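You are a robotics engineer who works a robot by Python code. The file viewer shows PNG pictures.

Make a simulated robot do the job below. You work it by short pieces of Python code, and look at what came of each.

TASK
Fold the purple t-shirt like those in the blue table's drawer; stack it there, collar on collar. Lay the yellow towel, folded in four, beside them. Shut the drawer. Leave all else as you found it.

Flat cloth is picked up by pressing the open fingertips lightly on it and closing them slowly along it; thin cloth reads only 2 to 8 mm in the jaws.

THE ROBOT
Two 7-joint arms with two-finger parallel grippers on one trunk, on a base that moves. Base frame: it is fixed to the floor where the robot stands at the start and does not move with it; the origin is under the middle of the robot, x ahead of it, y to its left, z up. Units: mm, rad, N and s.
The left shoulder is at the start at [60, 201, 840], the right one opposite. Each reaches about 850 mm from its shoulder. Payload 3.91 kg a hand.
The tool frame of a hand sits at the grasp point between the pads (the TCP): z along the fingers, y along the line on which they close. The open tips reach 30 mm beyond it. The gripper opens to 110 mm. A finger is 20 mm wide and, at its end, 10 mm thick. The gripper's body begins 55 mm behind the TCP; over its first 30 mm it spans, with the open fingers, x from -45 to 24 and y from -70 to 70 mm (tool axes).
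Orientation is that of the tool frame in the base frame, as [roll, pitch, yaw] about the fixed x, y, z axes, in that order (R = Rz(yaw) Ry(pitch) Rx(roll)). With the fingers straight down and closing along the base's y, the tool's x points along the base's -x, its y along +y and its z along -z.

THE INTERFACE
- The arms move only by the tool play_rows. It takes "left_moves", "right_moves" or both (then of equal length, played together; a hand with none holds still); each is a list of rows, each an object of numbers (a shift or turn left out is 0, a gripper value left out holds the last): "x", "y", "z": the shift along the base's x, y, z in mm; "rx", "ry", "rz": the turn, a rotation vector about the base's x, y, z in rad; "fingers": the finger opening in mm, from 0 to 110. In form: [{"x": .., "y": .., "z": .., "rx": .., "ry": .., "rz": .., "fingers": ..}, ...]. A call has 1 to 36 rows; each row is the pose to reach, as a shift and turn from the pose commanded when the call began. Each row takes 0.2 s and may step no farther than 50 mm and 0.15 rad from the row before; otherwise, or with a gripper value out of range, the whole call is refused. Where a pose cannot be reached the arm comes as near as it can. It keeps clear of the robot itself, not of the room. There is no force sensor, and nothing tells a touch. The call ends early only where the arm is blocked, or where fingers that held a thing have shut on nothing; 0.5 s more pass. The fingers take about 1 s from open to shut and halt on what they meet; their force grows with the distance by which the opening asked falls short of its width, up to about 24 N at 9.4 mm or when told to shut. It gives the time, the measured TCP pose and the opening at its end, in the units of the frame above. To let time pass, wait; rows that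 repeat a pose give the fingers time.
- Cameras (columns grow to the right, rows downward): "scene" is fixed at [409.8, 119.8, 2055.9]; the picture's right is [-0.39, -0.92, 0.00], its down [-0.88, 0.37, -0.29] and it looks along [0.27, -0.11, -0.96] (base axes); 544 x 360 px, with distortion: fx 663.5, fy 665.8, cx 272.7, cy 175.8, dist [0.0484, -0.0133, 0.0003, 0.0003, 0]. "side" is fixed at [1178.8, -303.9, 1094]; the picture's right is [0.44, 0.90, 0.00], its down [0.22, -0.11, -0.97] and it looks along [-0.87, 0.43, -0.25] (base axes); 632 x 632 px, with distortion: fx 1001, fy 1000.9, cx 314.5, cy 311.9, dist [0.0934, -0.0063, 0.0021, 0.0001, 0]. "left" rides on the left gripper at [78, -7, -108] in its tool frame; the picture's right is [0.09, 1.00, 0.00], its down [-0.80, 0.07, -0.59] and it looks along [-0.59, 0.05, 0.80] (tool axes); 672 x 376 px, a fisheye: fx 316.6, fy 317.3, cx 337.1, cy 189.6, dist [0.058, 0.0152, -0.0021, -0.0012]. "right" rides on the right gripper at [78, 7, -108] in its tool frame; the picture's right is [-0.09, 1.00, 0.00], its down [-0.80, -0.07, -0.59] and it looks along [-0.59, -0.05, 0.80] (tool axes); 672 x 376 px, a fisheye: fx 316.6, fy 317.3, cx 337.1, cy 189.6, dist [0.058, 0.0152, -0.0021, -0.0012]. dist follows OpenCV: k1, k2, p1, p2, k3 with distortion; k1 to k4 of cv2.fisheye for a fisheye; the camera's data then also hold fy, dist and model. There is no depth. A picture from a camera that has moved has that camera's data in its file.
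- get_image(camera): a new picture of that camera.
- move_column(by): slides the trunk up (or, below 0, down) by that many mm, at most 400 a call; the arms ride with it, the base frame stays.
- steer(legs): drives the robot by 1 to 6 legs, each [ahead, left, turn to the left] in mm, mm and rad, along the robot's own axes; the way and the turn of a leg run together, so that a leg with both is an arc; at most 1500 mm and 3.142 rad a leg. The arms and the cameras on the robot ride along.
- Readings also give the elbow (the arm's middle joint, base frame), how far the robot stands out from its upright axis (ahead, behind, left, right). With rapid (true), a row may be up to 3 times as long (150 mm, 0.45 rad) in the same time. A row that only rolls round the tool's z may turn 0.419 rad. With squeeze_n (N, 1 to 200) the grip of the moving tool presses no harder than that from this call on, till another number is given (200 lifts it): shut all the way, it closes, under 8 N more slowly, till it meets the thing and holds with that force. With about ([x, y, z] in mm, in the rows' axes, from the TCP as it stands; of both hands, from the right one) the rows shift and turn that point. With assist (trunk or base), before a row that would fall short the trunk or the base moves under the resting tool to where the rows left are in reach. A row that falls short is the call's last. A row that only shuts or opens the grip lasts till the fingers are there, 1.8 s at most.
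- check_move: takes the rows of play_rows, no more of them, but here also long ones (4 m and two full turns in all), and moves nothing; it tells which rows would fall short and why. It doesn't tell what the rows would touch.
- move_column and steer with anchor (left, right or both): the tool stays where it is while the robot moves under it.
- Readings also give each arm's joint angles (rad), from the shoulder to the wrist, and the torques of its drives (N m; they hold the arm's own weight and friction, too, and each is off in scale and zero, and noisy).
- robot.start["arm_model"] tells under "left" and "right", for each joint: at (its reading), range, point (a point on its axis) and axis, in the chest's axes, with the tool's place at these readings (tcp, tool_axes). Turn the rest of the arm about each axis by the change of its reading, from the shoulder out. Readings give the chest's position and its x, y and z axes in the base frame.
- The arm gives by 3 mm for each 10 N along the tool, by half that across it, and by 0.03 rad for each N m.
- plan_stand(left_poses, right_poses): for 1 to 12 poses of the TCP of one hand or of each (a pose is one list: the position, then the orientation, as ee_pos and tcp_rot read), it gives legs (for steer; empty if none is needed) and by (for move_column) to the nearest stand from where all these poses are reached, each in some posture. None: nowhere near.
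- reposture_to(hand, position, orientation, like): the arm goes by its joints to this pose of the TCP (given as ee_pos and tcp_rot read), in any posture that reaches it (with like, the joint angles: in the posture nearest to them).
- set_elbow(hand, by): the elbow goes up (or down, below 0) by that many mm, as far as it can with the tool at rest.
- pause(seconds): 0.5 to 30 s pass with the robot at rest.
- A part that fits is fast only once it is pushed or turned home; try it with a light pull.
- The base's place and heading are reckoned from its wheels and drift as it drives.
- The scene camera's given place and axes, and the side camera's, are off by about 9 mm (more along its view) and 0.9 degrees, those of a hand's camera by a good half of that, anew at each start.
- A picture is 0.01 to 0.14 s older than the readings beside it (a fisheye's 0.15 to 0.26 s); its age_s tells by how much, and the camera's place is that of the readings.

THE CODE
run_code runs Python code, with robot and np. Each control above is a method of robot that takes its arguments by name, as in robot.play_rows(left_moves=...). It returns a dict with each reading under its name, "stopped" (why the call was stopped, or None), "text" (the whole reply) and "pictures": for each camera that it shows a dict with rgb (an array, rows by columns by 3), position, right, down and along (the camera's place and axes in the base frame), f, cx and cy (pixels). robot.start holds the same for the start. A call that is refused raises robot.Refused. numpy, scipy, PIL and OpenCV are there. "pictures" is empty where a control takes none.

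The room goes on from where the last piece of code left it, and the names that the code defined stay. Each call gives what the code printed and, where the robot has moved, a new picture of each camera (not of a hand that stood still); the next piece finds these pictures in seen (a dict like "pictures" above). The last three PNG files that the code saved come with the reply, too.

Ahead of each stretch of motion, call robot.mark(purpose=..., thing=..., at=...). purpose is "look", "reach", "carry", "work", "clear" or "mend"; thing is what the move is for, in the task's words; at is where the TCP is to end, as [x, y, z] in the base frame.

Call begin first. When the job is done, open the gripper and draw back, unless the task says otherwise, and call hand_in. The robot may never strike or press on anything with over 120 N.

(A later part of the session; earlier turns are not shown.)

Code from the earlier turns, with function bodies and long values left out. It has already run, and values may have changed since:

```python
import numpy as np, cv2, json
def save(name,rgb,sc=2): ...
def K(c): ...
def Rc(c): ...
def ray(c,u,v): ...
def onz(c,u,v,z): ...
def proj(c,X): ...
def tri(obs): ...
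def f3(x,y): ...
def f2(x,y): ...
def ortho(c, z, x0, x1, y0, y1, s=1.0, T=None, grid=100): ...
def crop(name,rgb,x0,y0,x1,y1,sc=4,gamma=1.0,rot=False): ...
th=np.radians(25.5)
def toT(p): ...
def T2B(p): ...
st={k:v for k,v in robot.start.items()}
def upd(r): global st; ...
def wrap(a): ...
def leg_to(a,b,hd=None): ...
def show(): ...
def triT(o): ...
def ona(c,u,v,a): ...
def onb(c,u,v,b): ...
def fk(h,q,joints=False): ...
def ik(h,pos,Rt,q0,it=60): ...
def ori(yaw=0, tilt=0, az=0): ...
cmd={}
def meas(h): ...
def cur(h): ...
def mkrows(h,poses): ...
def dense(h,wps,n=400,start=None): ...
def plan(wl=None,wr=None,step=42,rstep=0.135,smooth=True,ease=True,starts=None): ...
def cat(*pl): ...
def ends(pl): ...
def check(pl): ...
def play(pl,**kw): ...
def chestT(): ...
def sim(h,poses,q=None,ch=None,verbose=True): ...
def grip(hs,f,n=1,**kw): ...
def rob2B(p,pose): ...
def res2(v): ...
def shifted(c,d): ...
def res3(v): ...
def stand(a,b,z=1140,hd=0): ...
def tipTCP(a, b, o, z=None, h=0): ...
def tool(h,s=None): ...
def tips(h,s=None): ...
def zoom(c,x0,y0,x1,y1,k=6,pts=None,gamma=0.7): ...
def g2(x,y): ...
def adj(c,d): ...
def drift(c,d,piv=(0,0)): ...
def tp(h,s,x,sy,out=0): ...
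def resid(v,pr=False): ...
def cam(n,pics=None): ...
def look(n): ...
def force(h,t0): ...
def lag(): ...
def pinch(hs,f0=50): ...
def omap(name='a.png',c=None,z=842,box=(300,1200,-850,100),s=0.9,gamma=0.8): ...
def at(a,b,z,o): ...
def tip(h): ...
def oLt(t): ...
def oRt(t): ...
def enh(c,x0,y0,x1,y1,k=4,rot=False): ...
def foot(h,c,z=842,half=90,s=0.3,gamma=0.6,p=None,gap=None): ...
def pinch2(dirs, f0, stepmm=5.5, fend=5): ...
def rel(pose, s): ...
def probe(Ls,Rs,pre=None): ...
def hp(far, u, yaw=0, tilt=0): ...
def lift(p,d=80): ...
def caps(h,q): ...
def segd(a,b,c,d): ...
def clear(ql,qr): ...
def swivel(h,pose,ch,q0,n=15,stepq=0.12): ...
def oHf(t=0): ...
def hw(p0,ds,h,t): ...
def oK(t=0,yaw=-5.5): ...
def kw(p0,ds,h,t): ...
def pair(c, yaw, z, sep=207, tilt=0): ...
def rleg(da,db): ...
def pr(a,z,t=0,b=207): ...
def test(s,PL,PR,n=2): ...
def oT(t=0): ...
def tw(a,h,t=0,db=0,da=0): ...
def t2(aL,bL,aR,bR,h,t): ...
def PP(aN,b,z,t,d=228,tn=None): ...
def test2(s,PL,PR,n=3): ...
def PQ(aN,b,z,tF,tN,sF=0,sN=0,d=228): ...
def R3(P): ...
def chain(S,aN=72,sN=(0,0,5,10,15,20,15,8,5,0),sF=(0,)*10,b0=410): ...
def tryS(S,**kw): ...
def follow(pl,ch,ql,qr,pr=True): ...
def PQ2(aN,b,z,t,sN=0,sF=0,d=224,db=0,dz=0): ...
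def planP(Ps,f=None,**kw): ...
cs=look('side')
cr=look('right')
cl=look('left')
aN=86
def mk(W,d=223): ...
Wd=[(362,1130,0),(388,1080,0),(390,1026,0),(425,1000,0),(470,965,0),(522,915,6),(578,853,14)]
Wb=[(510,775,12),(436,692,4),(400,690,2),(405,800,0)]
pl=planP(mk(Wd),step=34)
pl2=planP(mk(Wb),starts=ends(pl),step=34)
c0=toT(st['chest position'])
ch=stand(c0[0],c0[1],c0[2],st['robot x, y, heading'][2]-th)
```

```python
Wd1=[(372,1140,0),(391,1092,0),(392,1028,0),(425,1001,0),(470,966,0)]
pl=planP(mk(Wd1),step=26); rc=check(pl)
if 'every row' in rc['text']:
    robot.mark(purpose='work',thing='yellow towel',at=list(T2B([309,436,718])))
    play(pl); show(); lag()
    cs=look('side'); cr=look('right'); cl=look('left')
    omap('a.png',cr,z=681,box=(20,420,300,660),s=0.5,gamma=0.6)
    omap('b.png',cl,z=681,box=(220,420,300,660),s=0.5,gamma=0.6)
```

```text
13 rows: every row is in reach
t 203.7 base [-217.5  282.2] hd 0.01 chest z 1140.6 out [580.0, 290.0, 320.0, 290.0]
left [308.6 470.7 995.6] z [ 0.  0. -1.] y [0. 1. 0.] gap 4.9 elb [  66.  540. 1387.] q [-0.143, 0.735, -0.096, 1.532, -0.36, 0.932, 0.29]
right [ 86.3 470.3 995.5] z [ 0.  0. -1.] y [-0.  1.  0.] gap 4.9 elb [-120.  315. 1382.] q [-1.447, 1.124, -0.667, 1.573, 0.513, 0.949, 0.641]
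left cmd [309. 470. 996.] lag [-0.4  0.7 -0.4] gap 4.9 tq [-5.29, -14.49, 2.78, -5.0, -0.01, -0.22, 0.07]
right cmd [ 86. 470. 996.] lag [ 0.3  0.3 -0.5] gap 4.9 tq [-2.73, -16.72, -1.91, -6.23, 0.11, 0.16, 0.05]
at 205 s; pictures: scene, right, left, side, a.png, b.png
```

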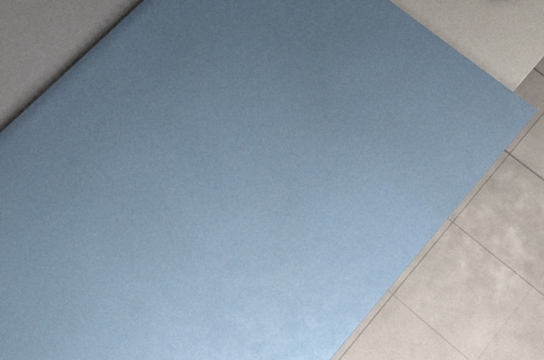

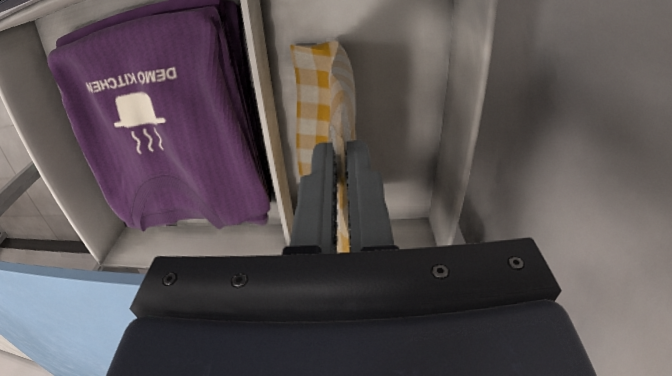

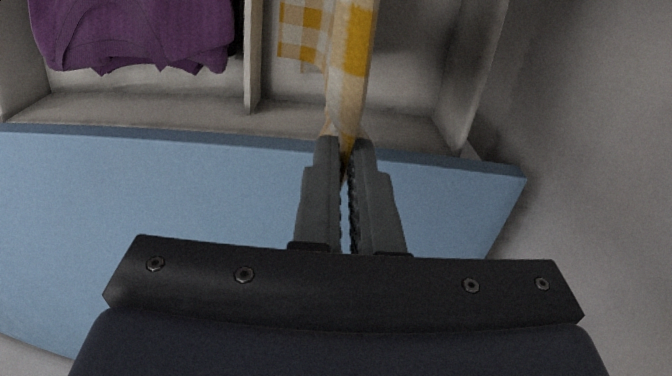

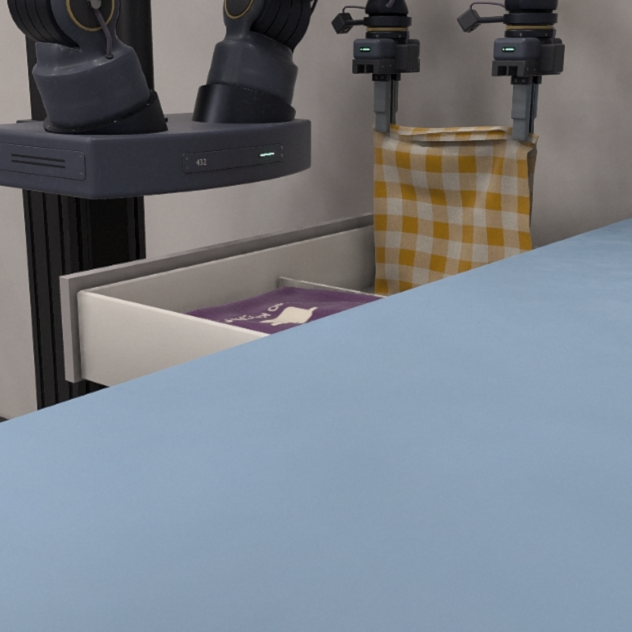

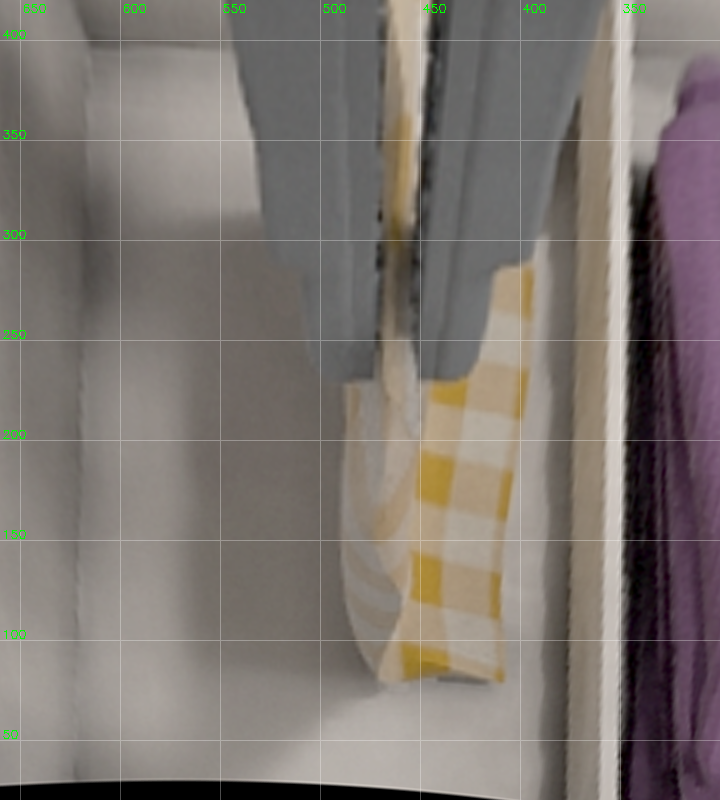

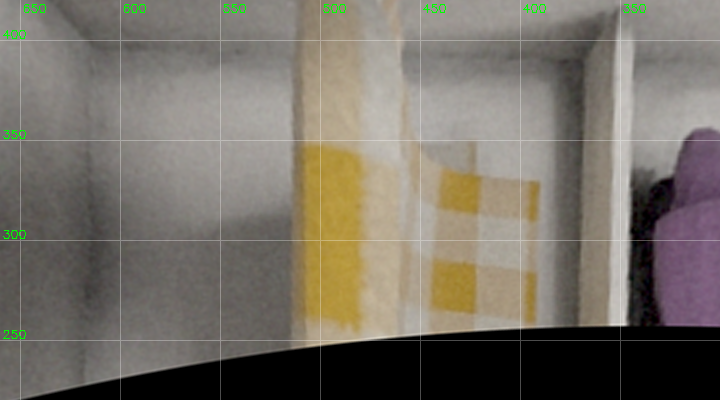

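```python
Wd2=[(504,959,2),(546,912,8),(584,854,15)]
pl=planP(mk(Wd2),step=26); pl2=planP(mk(Wb),starts=ends(pl),step=34); rc=check(cat(pl,pl2))
if 'every row' in rc['text']:
    play(pl); show(); lag()
    cs=look('side'); cr=look('right'); cl=look('left')
    omap('a.png',cr,z=682,box=(20,420,340,680),s=0.5,gamma=0.6)
    omap('b.png',cl,z=682,box=(220,420,340,680),s=0.5,gamma=0.6)
```

```text
20 rows: every row is in reach
t 207.3 base [-217.5  282.2] hd 0.01 chest z 1141.5 out [580.0, 290.0, 370.0, 290.0]
left [309.2 584.1 883.5] z [ 0.  0. -1.] y [0. 1. 0.] gap 4.9 elb [ 103.  594. 1326.] q [0.147, 0.899, -0.124, 1.489, -0.38, 0.712, 0.059]
right [ 86.1 575.6 883.1] z [ 0.    0.26 -0.96] y [-0.    0.96  0.26] gap 4.9 elb [ -68.  364. 1305.] q [-1.299, 1.401, -0.433, 1.368, 0.74, 0.604, 0.546]
left cmd [309. 584. 884.] lag [ 0.2  0.1 -0.5] gap 4.9 tq [-6.42, -16.05, 2.78, -4.35, 0.03, -0.29, 0.11]
right cmd [ 86.  576.2 883. ] lag [ 0.1 -0.6  0.1] gap 4.9 tq [-3.06, -19.22, -0.73, -6.46, 0.23, 0.12, 0.0]
at 207 s; pictures: scene, right, left, side, a.png, b.png
```

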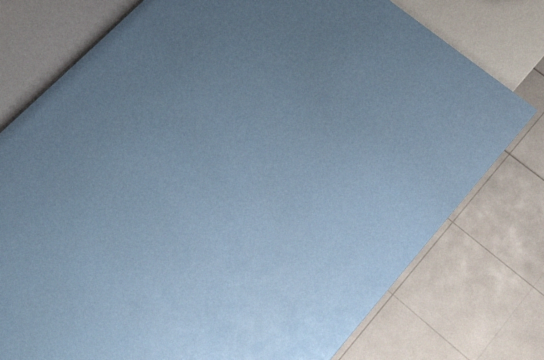

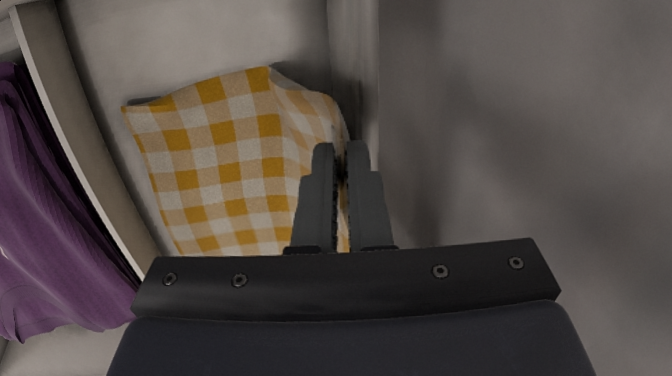

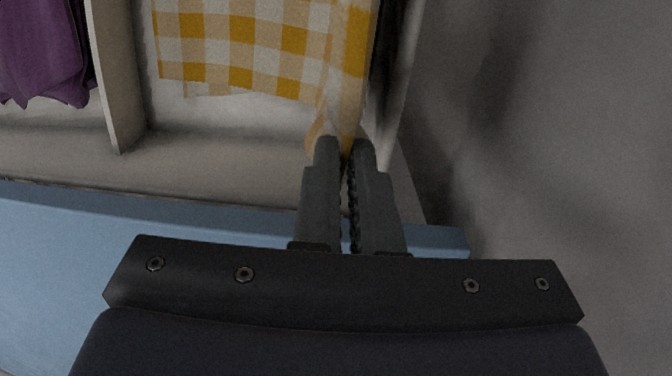

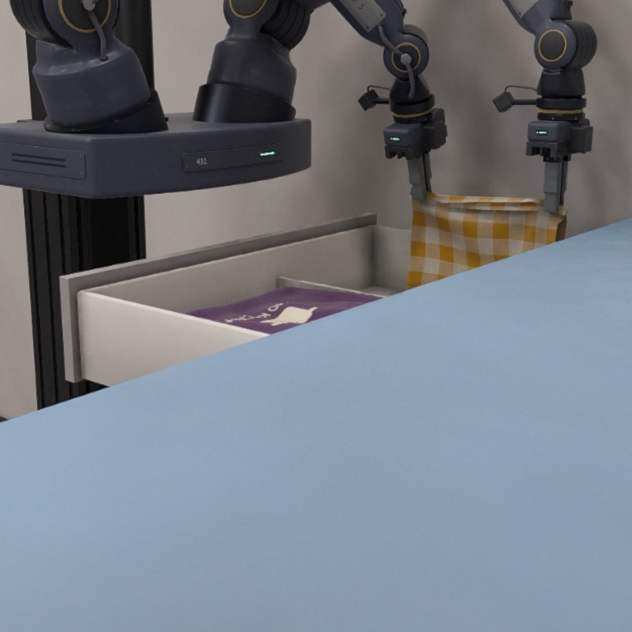

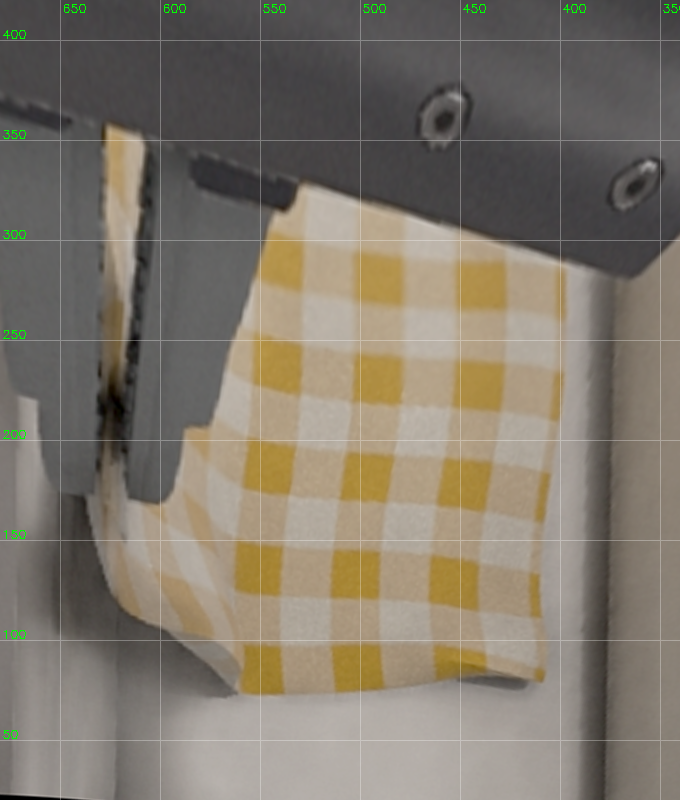

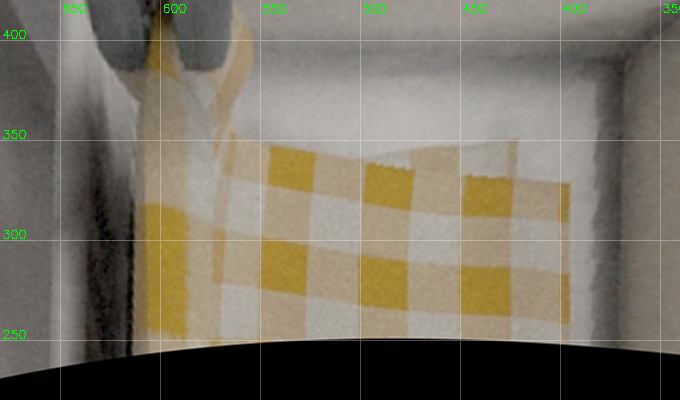

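```python
print([np.round(toT(onz(cl,*uv,840.5)),0) for uv in ((150,213),(250,222),(440,245))])
Pb=[PQ2(90,520,788,0,12,d=223),PQ2(95,452,712,0,6,d=223),PQ2(96,435,694,0,4,d=223)]
pl=planP(Pb,step=26); rc=check(pl)
if 'every row' in rc['text']:
    robot.mark(purpose='work',thing='yellow towel',at=list(T2B(Pb[-1][0][0])))
    play(pl); show(); lag()
    cs=look('side'); cr=look('right'); cl=look('left')
    omap('a.png',cr,z=688,box=(0,250,340,680),s=0.5,gamma=0.6)
    omap('b.png',cl,z=688,box=(200,420,340,680),s=0.5,gamma=0.6)
```

```text
[array([372., 460., 840.]), array([371., 531., 840.]), array([381., 660., 840.])]
10 rows: every row is in reach
t 209.8 base [-217.4  282.3] hd 0.01 chest z 1141.5 out [590.0, 290.0, 290.0, 300.0]
left [319.5 434.7 724. ] z [ 0.  0. -1.] y [0. 1. 0.] gap 4.9 elb [ 174.  484. 1203.] q [-0.066, 1.4, -0.183, 1.274, -0.358, 0.506, 0.346]
right [ 95.9 431.5 724.9] z [ 0.    0.07 -1.  ] y [0.   1.   0.07] gap 4.9 elb [   7.  365. 1226.] q [-1.061, 1.625, -0.333, 1.538, 0.724, 0.29, 0.318]
left cmd [319. 435. 724.] lag [ 0.5 -0.3  0. ] gap 4.9 tq [-6.57, -18.4, 2.47, -3.33, 0.02, -0.48, 0.04]
right cmd [ 96.  432.9 723.9] lag [-0.1 -1.4  1. ] gap 4.9 tq [-3.52, -17.36, -0.26, -1.74, 0.1, 0.42, 0.05]
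at 210 s; pictures: scene, right, left, side, a.png, b.png
```

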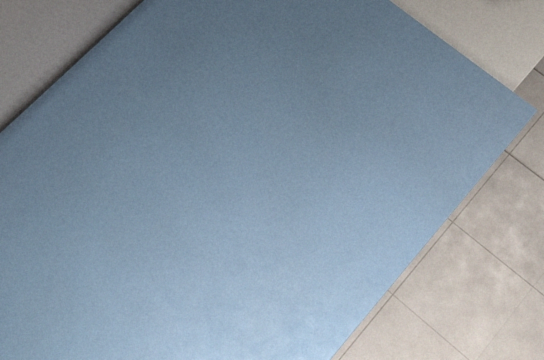

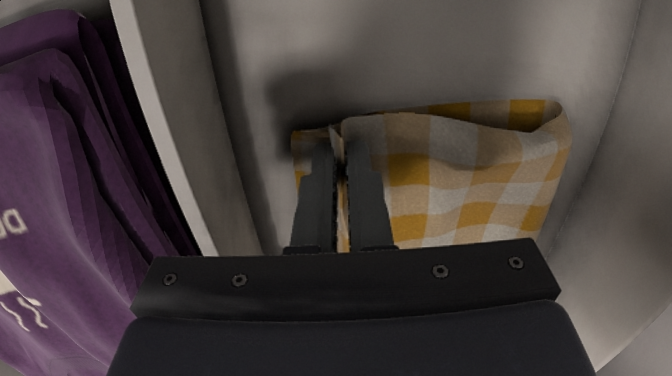

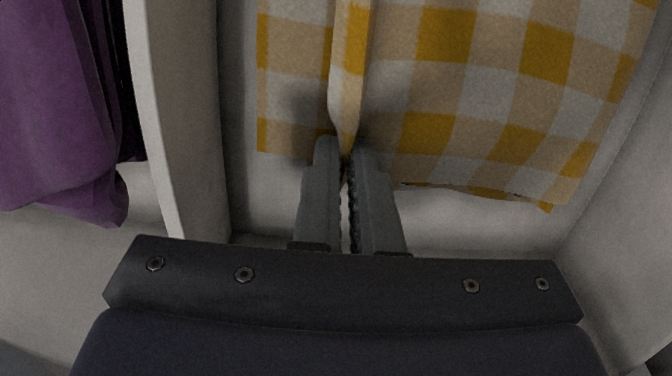

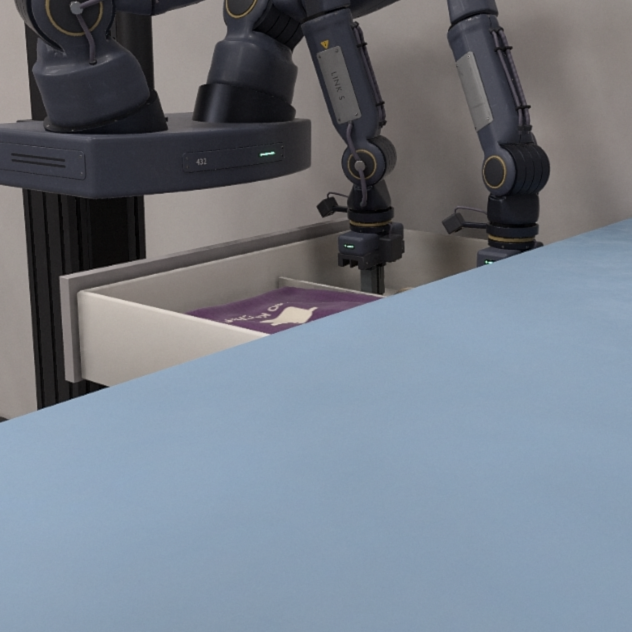

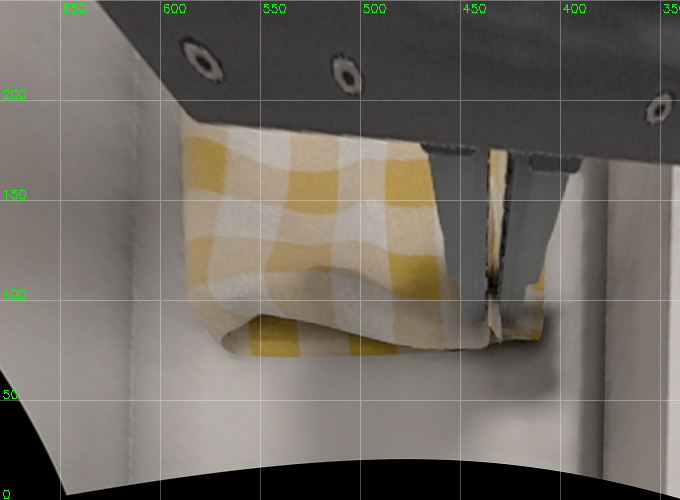

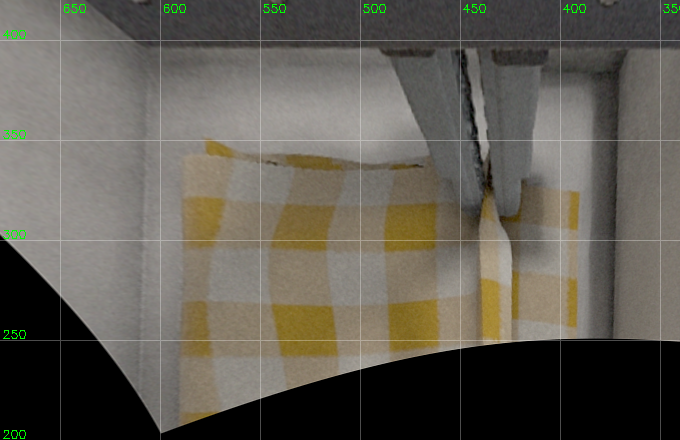

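```python
def rowsP(L):
    return {'left':[(P[0][0],P[0][1],f) for P,f in L],'right':[(P[1][0],P[1][1],f) for P,f in L]}
L=[(PQ2(96,434,693,0,4,d=223),14),(PQ2(96,430,693,0,4,d=223),22),(PQ2(96,425,693,0,4,d=223),26),(PQ2(96,421,694,0,4,d=223),26),(PQ2(96,416,697,0,4,d=223),26),(PQ2(96,413,707,0,4,d=223),26)]
pl=rowsP(L)
pl2=planP([PQ2(96,416,745,0,4,d=223),PQ2(100,450,860,0,5,d=215)],starts=ends(pl),step=40)
rc=check(cat(pl,pl2))
if 'every row' in rc['text']:
    robot.mark(purpose='clear',thing='yellow towel',at=list(T2B(ends(pl2)['left'][0])))
    play(cat(pl,pl2)); show(); lag()
    cs=look('side'); cr=look('right'); cl=look('left')
    omap('a.png',cr,z=688,box=(20,420,340,680),s=0.5,gamma=0.6)
    omap('b.png',cl,z=688,box=(200,420,340,680),s=0.5,gamma=0.6)
```

```text
11 rows: every row is in reach
t 212.6 base [-217.5  282.2] hd 0.01 chest z 1140.3 out [590.0, 290.0, 290.0, 290.0]
left [315.3 449.9 890.1] z [-0. -0. -1.] y [ 0.  1. -0.] gap 25.8 elb [ 119.  512. 1332.] q [-0.147, 0.977, -0.161, 1.504, -0.333, 0.714, 0.309]
right [ 99.7 446.1 890.7] z [ 0.    0.09 -1.  ] y [0.   1.   0.09] gap 25.8 elb [ -64.  333. 1346.] q [-1.276, 1.25, -0.52, 1.693, 0.665, 0.595, 0.424]
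left cmd [315. 450. 890.] lag [ 0.3 -0.1  0.1] gap 25.8 tq [-6.3, -15.22, 2.21, -3.49, -0.01, -0.01, 0.11]
right cmd [100.  447.4 889.9] lag [-0.3 -1.2  0.8] gap 25.8 tq [-2.37, -16.37, -1.42, -5.05, 0.11, -0.08, -0.01]
at 213 s; pictures: scene, right, left, side, a.png, b.png
```

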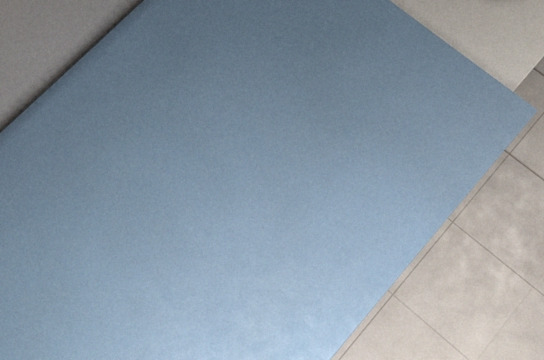

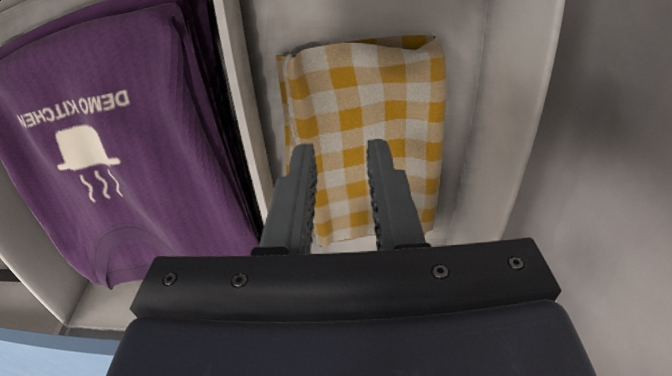

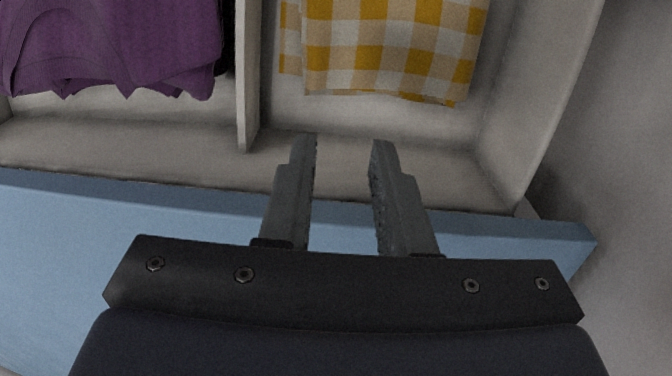

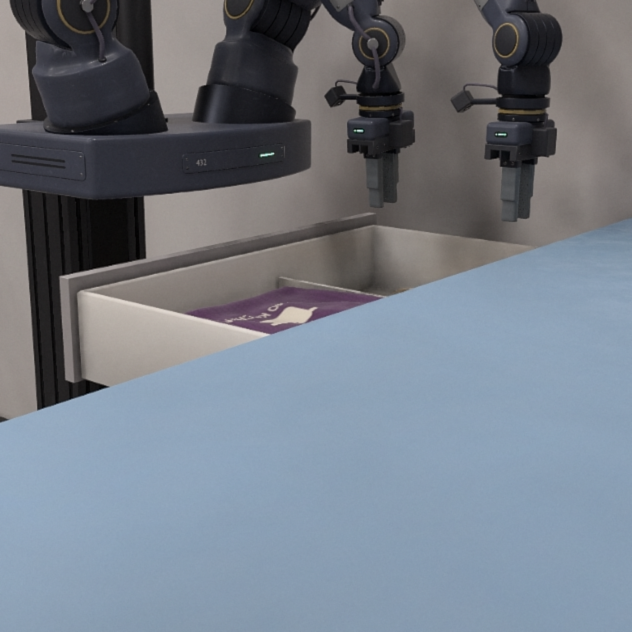

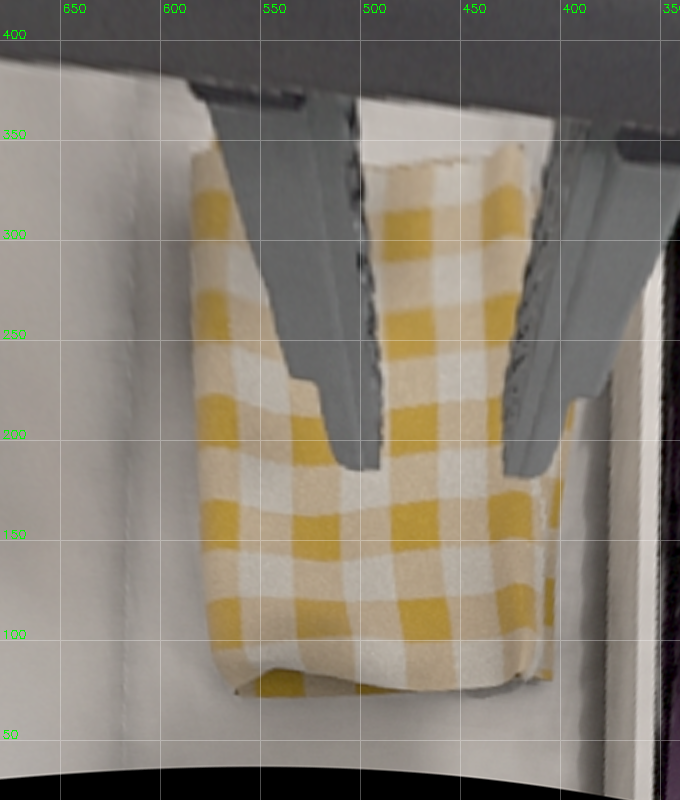

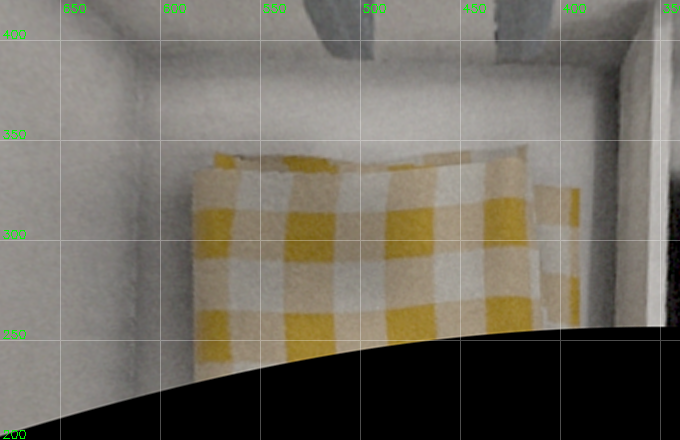

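```python
save('z.png',zoom(cl,250,0,500,120,k=5),1)
save('z2.png',zoom(cr,255,20,460,260,k=4),1)
save('z3.png',zoom(cl,0,0,260,130,k=5),1)
```

```text
at 213 s; pictures: z.png, z2.png, z3.png
```

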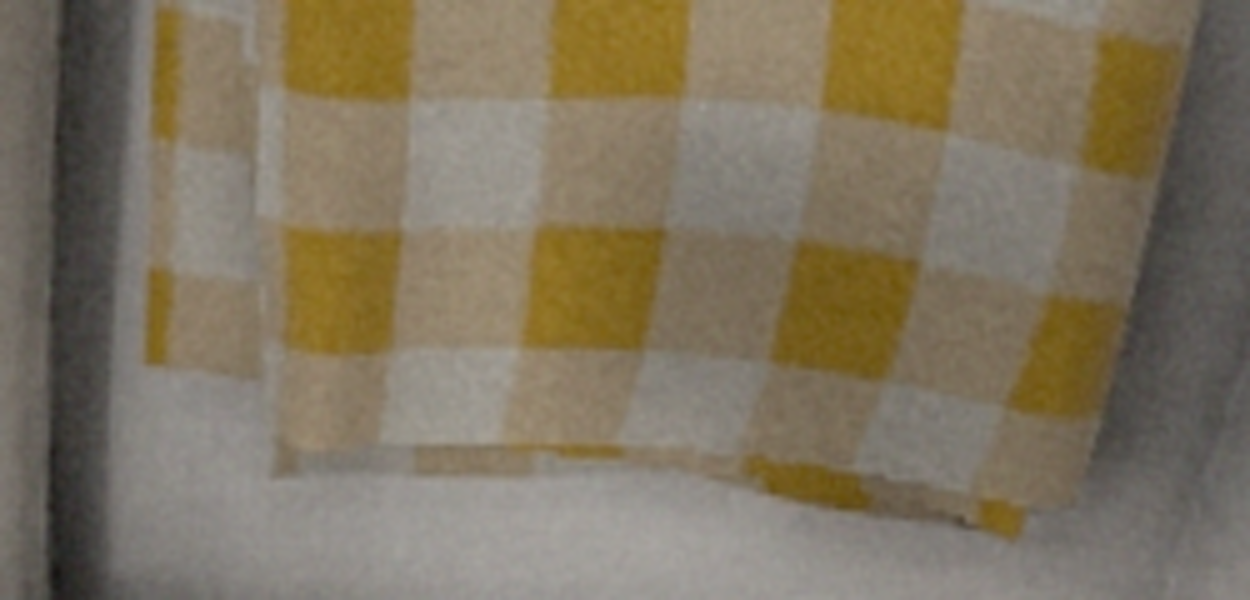

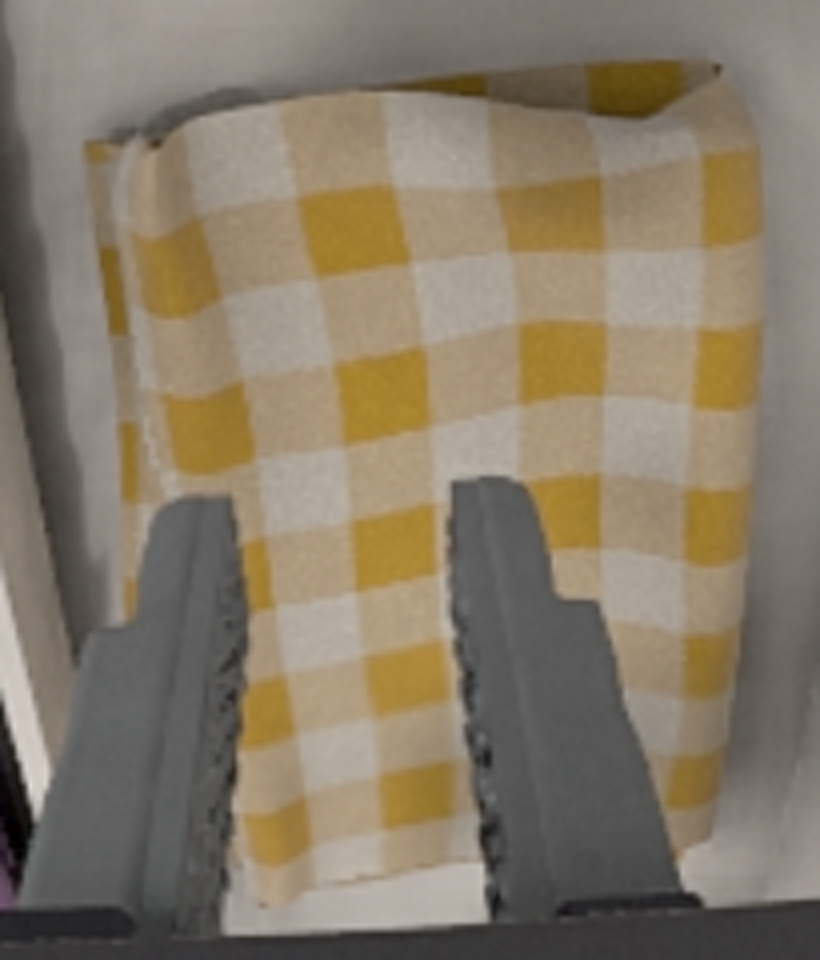

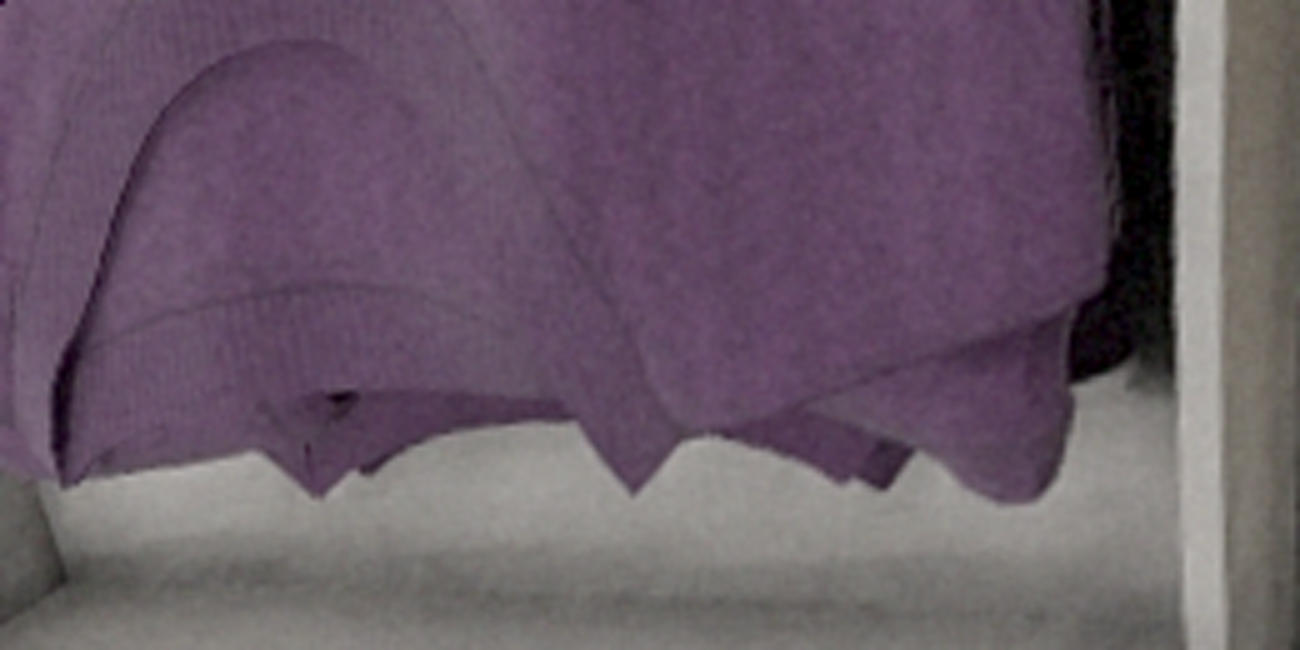

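```python
def push_pose(a,t,b=245,z=778):
    o=ori(0,t,0); return (at(a,b,z,o),o)
for S in ((-420,282,0),(-440,282,0)):
    seq=[push_pose(-115,12,330,840),push_pose(-95,15),push_pose(50,28),push_pose(220,45),push_pose(390,58),push_pose(300,55,245,800)]
    r=robot.check_move(right_moves=mkrows('right',[rel(P,S) for P in seq])); print(S,r['text'][:300])
    chS=stand(S[0],S[1],1140,0); ql=np.array(st['left_joint angles']); qr=np.array(st['right_joint angles'])
    for P in seq:
        qr,e,_=ik('right',P[0]-chS[0],P[1].as_matrix(),qr,200); print('  ',clear(ql,qr),round(e),np.round(qr,2))
print(np.round(toT(onz(cl,100,180,840.5))),np.round(toT(onz(cl,250,200,840.5))),np.round(toT(onz(cl,480,230,840.5))))
omap('b.png',cl,z=840.5,box=(300,460,200,700),s=0.5,gamma=0.6)
```

```text
(-420, 282, 0) right hand would fall short: row 1, 2, 3 (row 1: the arm would meet the robot's body; short by 26.0 mm and 0.052 rad; another posture of the arm reaches the last pose; with assist the robot looks for a place from which the rows are in reach)
   (74, 'sh', 'cam') 0 [-1.27  1.18 -0.49  2.09  0.7   0.14  0.29]
   (88, 'el', 'el') 0 [-0.78  1.26 -0.27  2.2   0.56 -0.34  0.12]
   (91, 'el', 'el') 0 [-0.7   1.32 -0.41  1.91  0.51 -0.32  0.05]
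   (69, 'bo', 'wr') 0 [-0.58  1.5  -0.52  1.45  0.5  -0.34  0.01]
   (78, 'bo', 'fo') 0 [-0.42  1.96 -1.22  0.58  1.07  0.01  0.02]
   (56, 'bo', 'wr') 0 [-0.5   1.57 -0.55  1.2   0.59 -0.38 -0.11]
(-440, 282, 0) every row is in reach
   (81, 'up', 'fo') 0 [-1.24  1.19 -0.51  2.05  0.68  0.17  0.27]
   (91, 'el', 'el') 0 [-0.76  1.25 -0.3   2.15  0.56 -0.28  0.08]
   (94, 'el', 'el') 0 [-0.69  1.32 -0.43  1.85  0.52 -0.27  0.02]
   (61, 'bo', 'wr') 0 [-0.56  1.52 -0.55  1.36  0.53 -0.28 -0.01]
   (88, 'bo', 'fo') 0 [-0.31  2.04 -1.63  0.34  0.91  0.17  0.54]
   (56, 'bo', 'wr') 0 [-0.49  1.61 -0.6   1.1   0.62 -0.3  -0.1 ]
[358. 286. 840.] [364. 396. 840.] [377. 555. 840.]
at 213 s; pictures: scene, side, b.png
```

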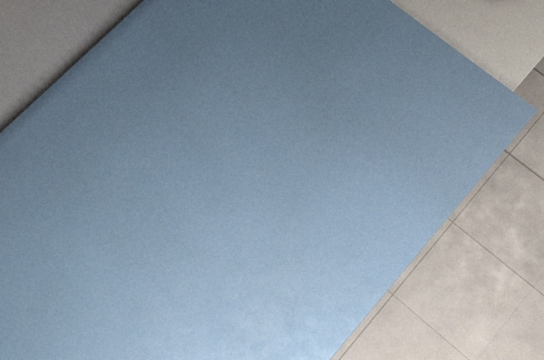

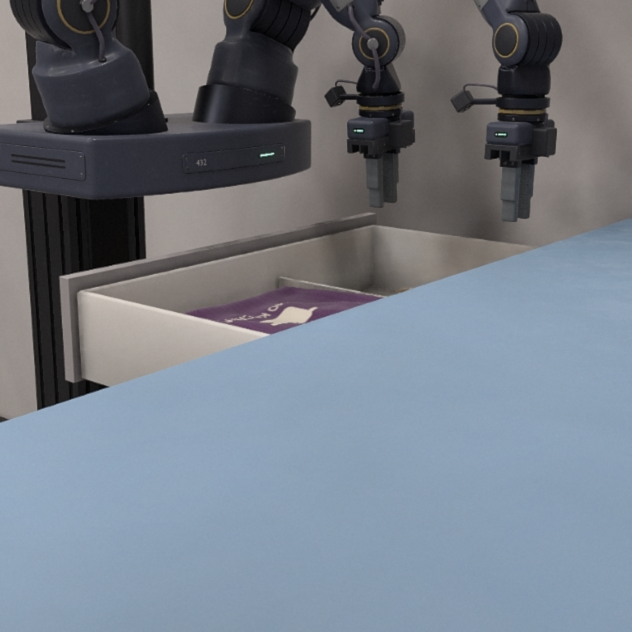

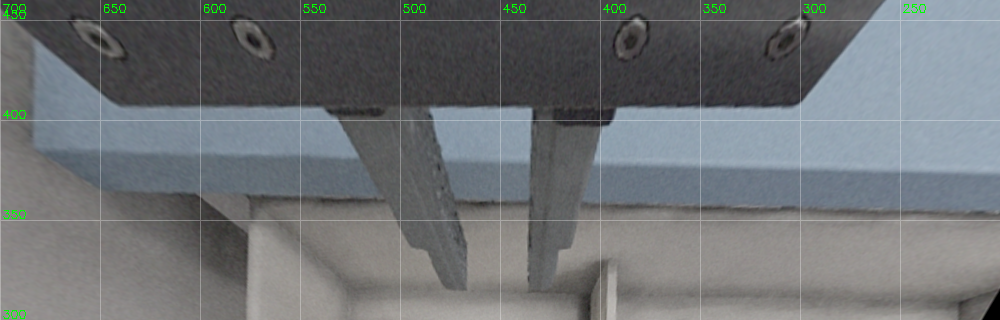

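```python
import os,types
names=[k for k,v in globals().items() if not k.startswith('_') and not callable(v) and not isinstance(v,types.ModuleType)]
print(names)
for k in names:
    v=globals()[k]
    if isinstance(v,dict) and 'robot x, y, heading' in v: print(k,toT(v['robot x, y, heading'][:2]),v.get('time'))
    if isinstance(v,dict) and 'position' in v and 'rgb' in v: print('pic',k,toT(v['position']).round(),toT(v['along']).round(2))
print(sorted(os.listdir('.')))
```

```text
['robot', 'seen', 's', 'k', 'v', 'c', 'p', 'P', 'P0', 'sc', 'sd', 'L', 'R', 'n', 'th', 'nx', 'ny', 'z', 'st', 'lg', 'r', 'P1', 'L1', 'R1', 'cl', 'cr', 'a', 'AM', 'RT', 'DOWN', 'cmd', 'bar', 'yaw', 'tilt', 'o', 'g', 'pl', 'p2', 'q', 'oH', 'zH', 'p0', 'R2', 'im', 'P2', 'L2', 'S2', 'S1', 'pose', 'res', 'L3', 'S3', 'L2b', 'L25', 'L2s', 'b', 'L4', 'handle_open', 'rc', 'P5', 'L5', 'R5', 'S5', 'ZT', 'ch', 'c0', 'oL', 'oR', 'sts', 'qs', 'ch2', 'oL2', 'ch3', 'oL3', 'gL', 'gR', 'P6', 'P7', 'st7', 'L6', 'R6', 'L7', 'R7', 'V', 'OB', 'dzs', 's0', 'FT', 'FT0', 'names', 'cams', 'X0', 'CAL', 'PT', 't0', 'ZS', 'pL', 'o1', 'pR', 'o2', 'L8', 'S8', 'SC8', 'oS', 'R8', 'hemF', 'oV', 'uA', 'oF', 'up', 'name', 'Lfar', 's1', 's2', 'part', 'us', 'Ls', 'Rs', 'd', 'qL0', 'qR0', 'u', 'A', 'B', 'a_', 'hd', 'b_', 'out', 'uS', 'full', 'oP', 'hL', 'hR', 'W', 'uK', 'kL', 'kR', 'S9', 'R9', 'c1', 'Dr', 'L5c', 'L4c', 'R5c', 'L7c', 'S5c', 'x', 'y', 'h', 'legs', 'R10', 'L10', 'S10', 'R11', 'L11', 'S11', 'seq', 'R12', 'L12', 'S12', 'ia', 'ib', 'br', 't', 'z_', 'R13', 'L13', 'R14', 'L14', 'S14', 'W2', 'R15', 'L15', 'cs', 'nm', 'uv', 'tt', 'seq0', 'seq1', 'S', 'o18', 'oM', 'oM2', 'wl', 'wr', 'ql', 'qr', 'oN', 'pl2', 'aN', 'Wd', 'Wb', 'Wd1', 'Wd2', 'Pb', 'chS', 'e']
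pic sc [ 421.  -68. 2056.] [ 0.19 -0.22 -0.96]
pic sd [ 933. -782. 1094.] [-0.6   0.76 -0.25]
pic R [ 204. -222. 1171.] [ 0.51 -0.3  -0.8 ]
st [-217.48626567  282.22291587] 212.6
pic L1 [  74.  476. 1186.] [ 0.59  0.04 -0.8 ]
pic R1 [ -21.  180. 1171.] [ 0.59 -0.07 -0.8 ]
pic cl [239. 440. 995.] [ 0.59  0.06 -0.81]
pic cr [  14.  441. 1000.] [ 0.6   0.03 -0.8 ]
pic R2 [190. 232. 845.] [ 0.69  0.59 -0.42]
pic L2 [  73.  477. 1186.] [ 0.59  0.04 -0.8 ]
pic S1 [ 933. -782. 1094.] [-0.6   0.76 -0.25]
pic L3 [ -67.  477. 1186.] [ 0.59  0.04 -0.8 ]
pic S3 [ 933. -782. 1094.] [-0.6   0.76 -0.25]
pic L2b [  73.  477. 1186.] [ 0.59  0.04 -0.8 ]
pic L25 [ -67.  477. 1186.] [ 0.59  0.04 -0.8 ]
pic L2s [ -26.  478. 1186.] [ 0.59  0.04 -0.8 ]
pic L4 [ -67.  478. 1186.] [ 0.59  0.04 -0.8 ]
pic L5 [ -67.  477. 1486.] [ 0.59  0.04 -0.8 ]
pic R5 [-218.  233. 1128.] [ 0.69  0.6  -0.42]
pic S5 [ 933. -782. 1094.] [-0.6   0.76 -0.25]
st7 [  82.98387172 -392.78889627] 34.6
pic L6 [ 453. -209. 1486.] [ 0.59  0.05 -0.8 ]
pic R6 [ 307. -456. 1129.] [ 0.67  0.61 -0.42]
pic L7 [ 317. -184. 1044.] [ 0.59  0.05 -0.81]
pic R7 [ 488. -750. 1042.] [ 0.05  0.59 -0.8 ]
pic L8 [ 946. -245. 1065.] [-0.04  0.59 -0.81]
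pic S8 [ 934. -784. 1097.] [-0.59  0.76 -0.27]
pic SC8 [ 423.  -68. 2058.] [ 0.19 -0.23 -0.95]
pic R8 [ 823. -777. 1092.] [ 0.06  0.6  -0.8 ]
pic S9 [ 934. -784. 1097.] [-0.59  0.76 -0.27]
pic R9 [ 755. -603. 1328.] [ 0.05  0.6  -0.8 ]
pic L5c [ -60.  476. 1482.] [ 0.59  0.04 -0.81]
pic L4c [ -60.  477. 1182.] [ 0.59  0.04 -0.81]
pic R5c [-213.  229. 1132.] [ 0.68  0.6  -0.42]
pic L7c [ 318. -188. 1040.] [ 0.58  0.06 -0.81]
pic S5c [ 934. -784. 1097.] [-0.59  0.76 -0.27]
pic R10 [ 156.    9. 1327.] [ 0.06  0.6  -0.8 ]
pic L10 [ 176.  223. 1321.] [-0.05  0.59 -0.81]
pic S10 [ 934. -784. 1097.] [-0.59  0.76 -0.27]
pic R11 [ 60.  19. 877.] [-0.01  0.6  -0.8 ]
pic L11 [ 73. 234. 871.] [-0.11  0.59 -0.8 ]
pic S11 [ 934. -784. 1097.] [-0.59  0.76 -0.27]
pic R12 [ 211.   18. 1130.] [ 0.04  0.6  -0.8 ]
pic L12 [ 225.  234. 1124.] [-0.06  0.59 -0.81]
pic S12 [ 934. -784. 1097.] [-0.59  0.76 -0.27]
pic R13 [ 421.   97. 1130.] [ 0.03  0.6  -0.8 ]
pic L13 [ 430.  313. 1124.] [-0.07  0.59 -0.81]
pic R14 [642. 128. 990.] [ 0.1   0.6  -0.79]
pic L14 [647. 467. 986.] [ 0.    0.59 -0.81]
pic S14 [ 934. -784. 1097.] [-0.59  0.76 -0.27]
pic R15 [ 603.  120. 1076.] [ 0.23  0.6  -0.76]
pic L15 [ 618.  443. 1074.] [ 0.13  0.59 -0.8 ]
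pic cs [ 934. -784. 1097.] [-0.59  0.76 -0.27]
['.link', '.mark', '.new', '.shown', 'a.png', 'b.png', 'c.png', 'f.png', 'l.png', 'left.png', 'now.json', 'o_left.png', 'o_right.png', 'o_scene.png', 'pics', 'printed.txt', 'r.png', 'right.png', 's.png', 'scene.png', 'side.png', 'z.png', 'z2.png', 'z3.png']
at 213 s; pictures: none, as the robot has not moved
```

```python
def push_pose(a,t,b=215,z=780,yaw=90):
    o=ori(yaw,t,0); return (at(a,b,z,o),o)
for S in ((-350,282,0),(-370,282,0),(-390,282,0)):
    seq=[push_pose(-70,2,330,850,45),push_pose(-104,4,225,830,88),push_pose(-104,4),push_pose(-40,14),push_pose(50,27),push_pose(220,45),push_pose(385,55),push_pose(300,52,215,810)]
    r=robot.check_move(right_moves=mkrows('right',[rel(P,S) for P in seq])); print(S,r['text'][:300])
chS=stand(-370,282,1140,0); ql=np.array(st['left_joint angles']); qr=np.array(st['right_joint angles'])
for P in seq:
    qr,e,_=ik('right',P[0]-chS[0],P[1].as_matrix(),qr,200); print('  ',clear(ql,qr),round(e),np.round(qr,2))
```

```text
(-350, 282, 0) right hand would fall short: row 2, 3 (row 2: the arm would meet the robot's body; short by 26.0 mm and 0.175 rad; another posture of the arm reaches the last pose; with assist the robot looks for a place from which the rows are in reach)
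(-370, 282, 0) every row is in reach
(-390, 282, 0) every row is in reach
   (102, 'up', 'fo') 0 [-1.11  1.1  -0.41  2.02  0.35  0.33 -0.28]
   (125, 'el', 'el') 0 [-0.89  1.05 -0.37  2.35 -0.04 -0.06 -0.83]
   (87, 'el', 'el') 0 [-0.81  1.24 -0.35  2.3  -0.07 -0.22 -0.86]
   (76, 'el', 'el') 0 [-0.85  1.28 -0.46  2.24 -0.04 -0.31 -0.86]
   (67, 'el', 'el') 0 [-0.87  1.38 -0.58  2.1   0.   -0.42 -0.87]
   (79, 'up', 'el') 0 [-0.77  1.57 -0.75  1.68  0.09 -0.46 -0.89]
   (99, 'bo', 'fo') 0 [-0.52  1.77 -0.91  1.02  0.15 -0.23 -0.91]
   (99, 'bo', 'wr') 0 [-0.7   1.6  -0.83  1.46  0.1  -0.4  -0.9 ]
at 213 s; pictures: scene, side
```

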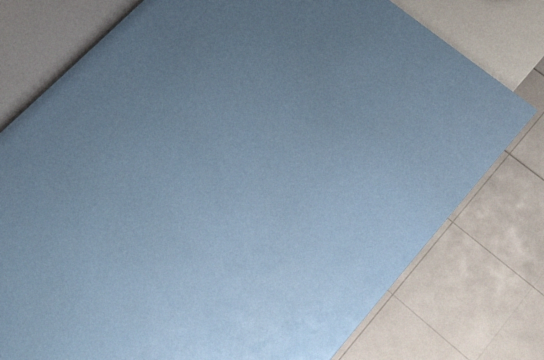

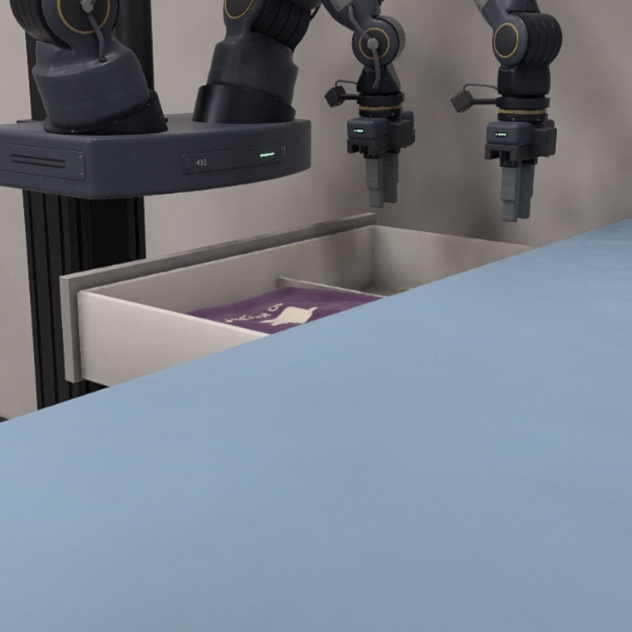

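```python
robot.mark(purpose='reach',thing="blue table's drawer",at=list(T2B(push_pose(-104,4)[0])))
r=upd(robot.steer(legs=[leg_to(-385,282,hd=st['robot x, y, heading'][2])])); cmd.clear(); show(); print(tip('left'),tip('right'))
cs=look('side'); cr=look('right'); cl=look('left')
omap('a.png',cr,z=803,box=(-200,100,150,700),s=0.6,gamma=0.6)
omap('b.png',cl,z=690,box=(50,420,20,660),s=0.7,gamma=0.6)
```

```text
t 214.2 base [-385.7  282.9] hd 0.001 chest z 1140.3 out [590.0, 290.0, 290.0, 290.0]
left [149.5 449.  888.9] z [-0. -0. -1.] y [ 0.  1. -0.] gap 25.8 elb [ -48.  511. 1331.] q [-0.147, 0.979, -0.161, 1.499, -0.333, 0.716, 0.309]
right [-66.2 445.7 889.6] z [ 0.    0.09 -1.  ] y [0.01 1.   0.09] gap 25.8 elb [-231.  334. 1345.] q [-1.272, 1.251, -0.52, 1.689, 0.665, 0.595, 0.424]
[149.5 448.9 858.9] [-66.1 448.3 859.7]
at 214 s; pictures: scene, right, left, side, a.png, b.png
```

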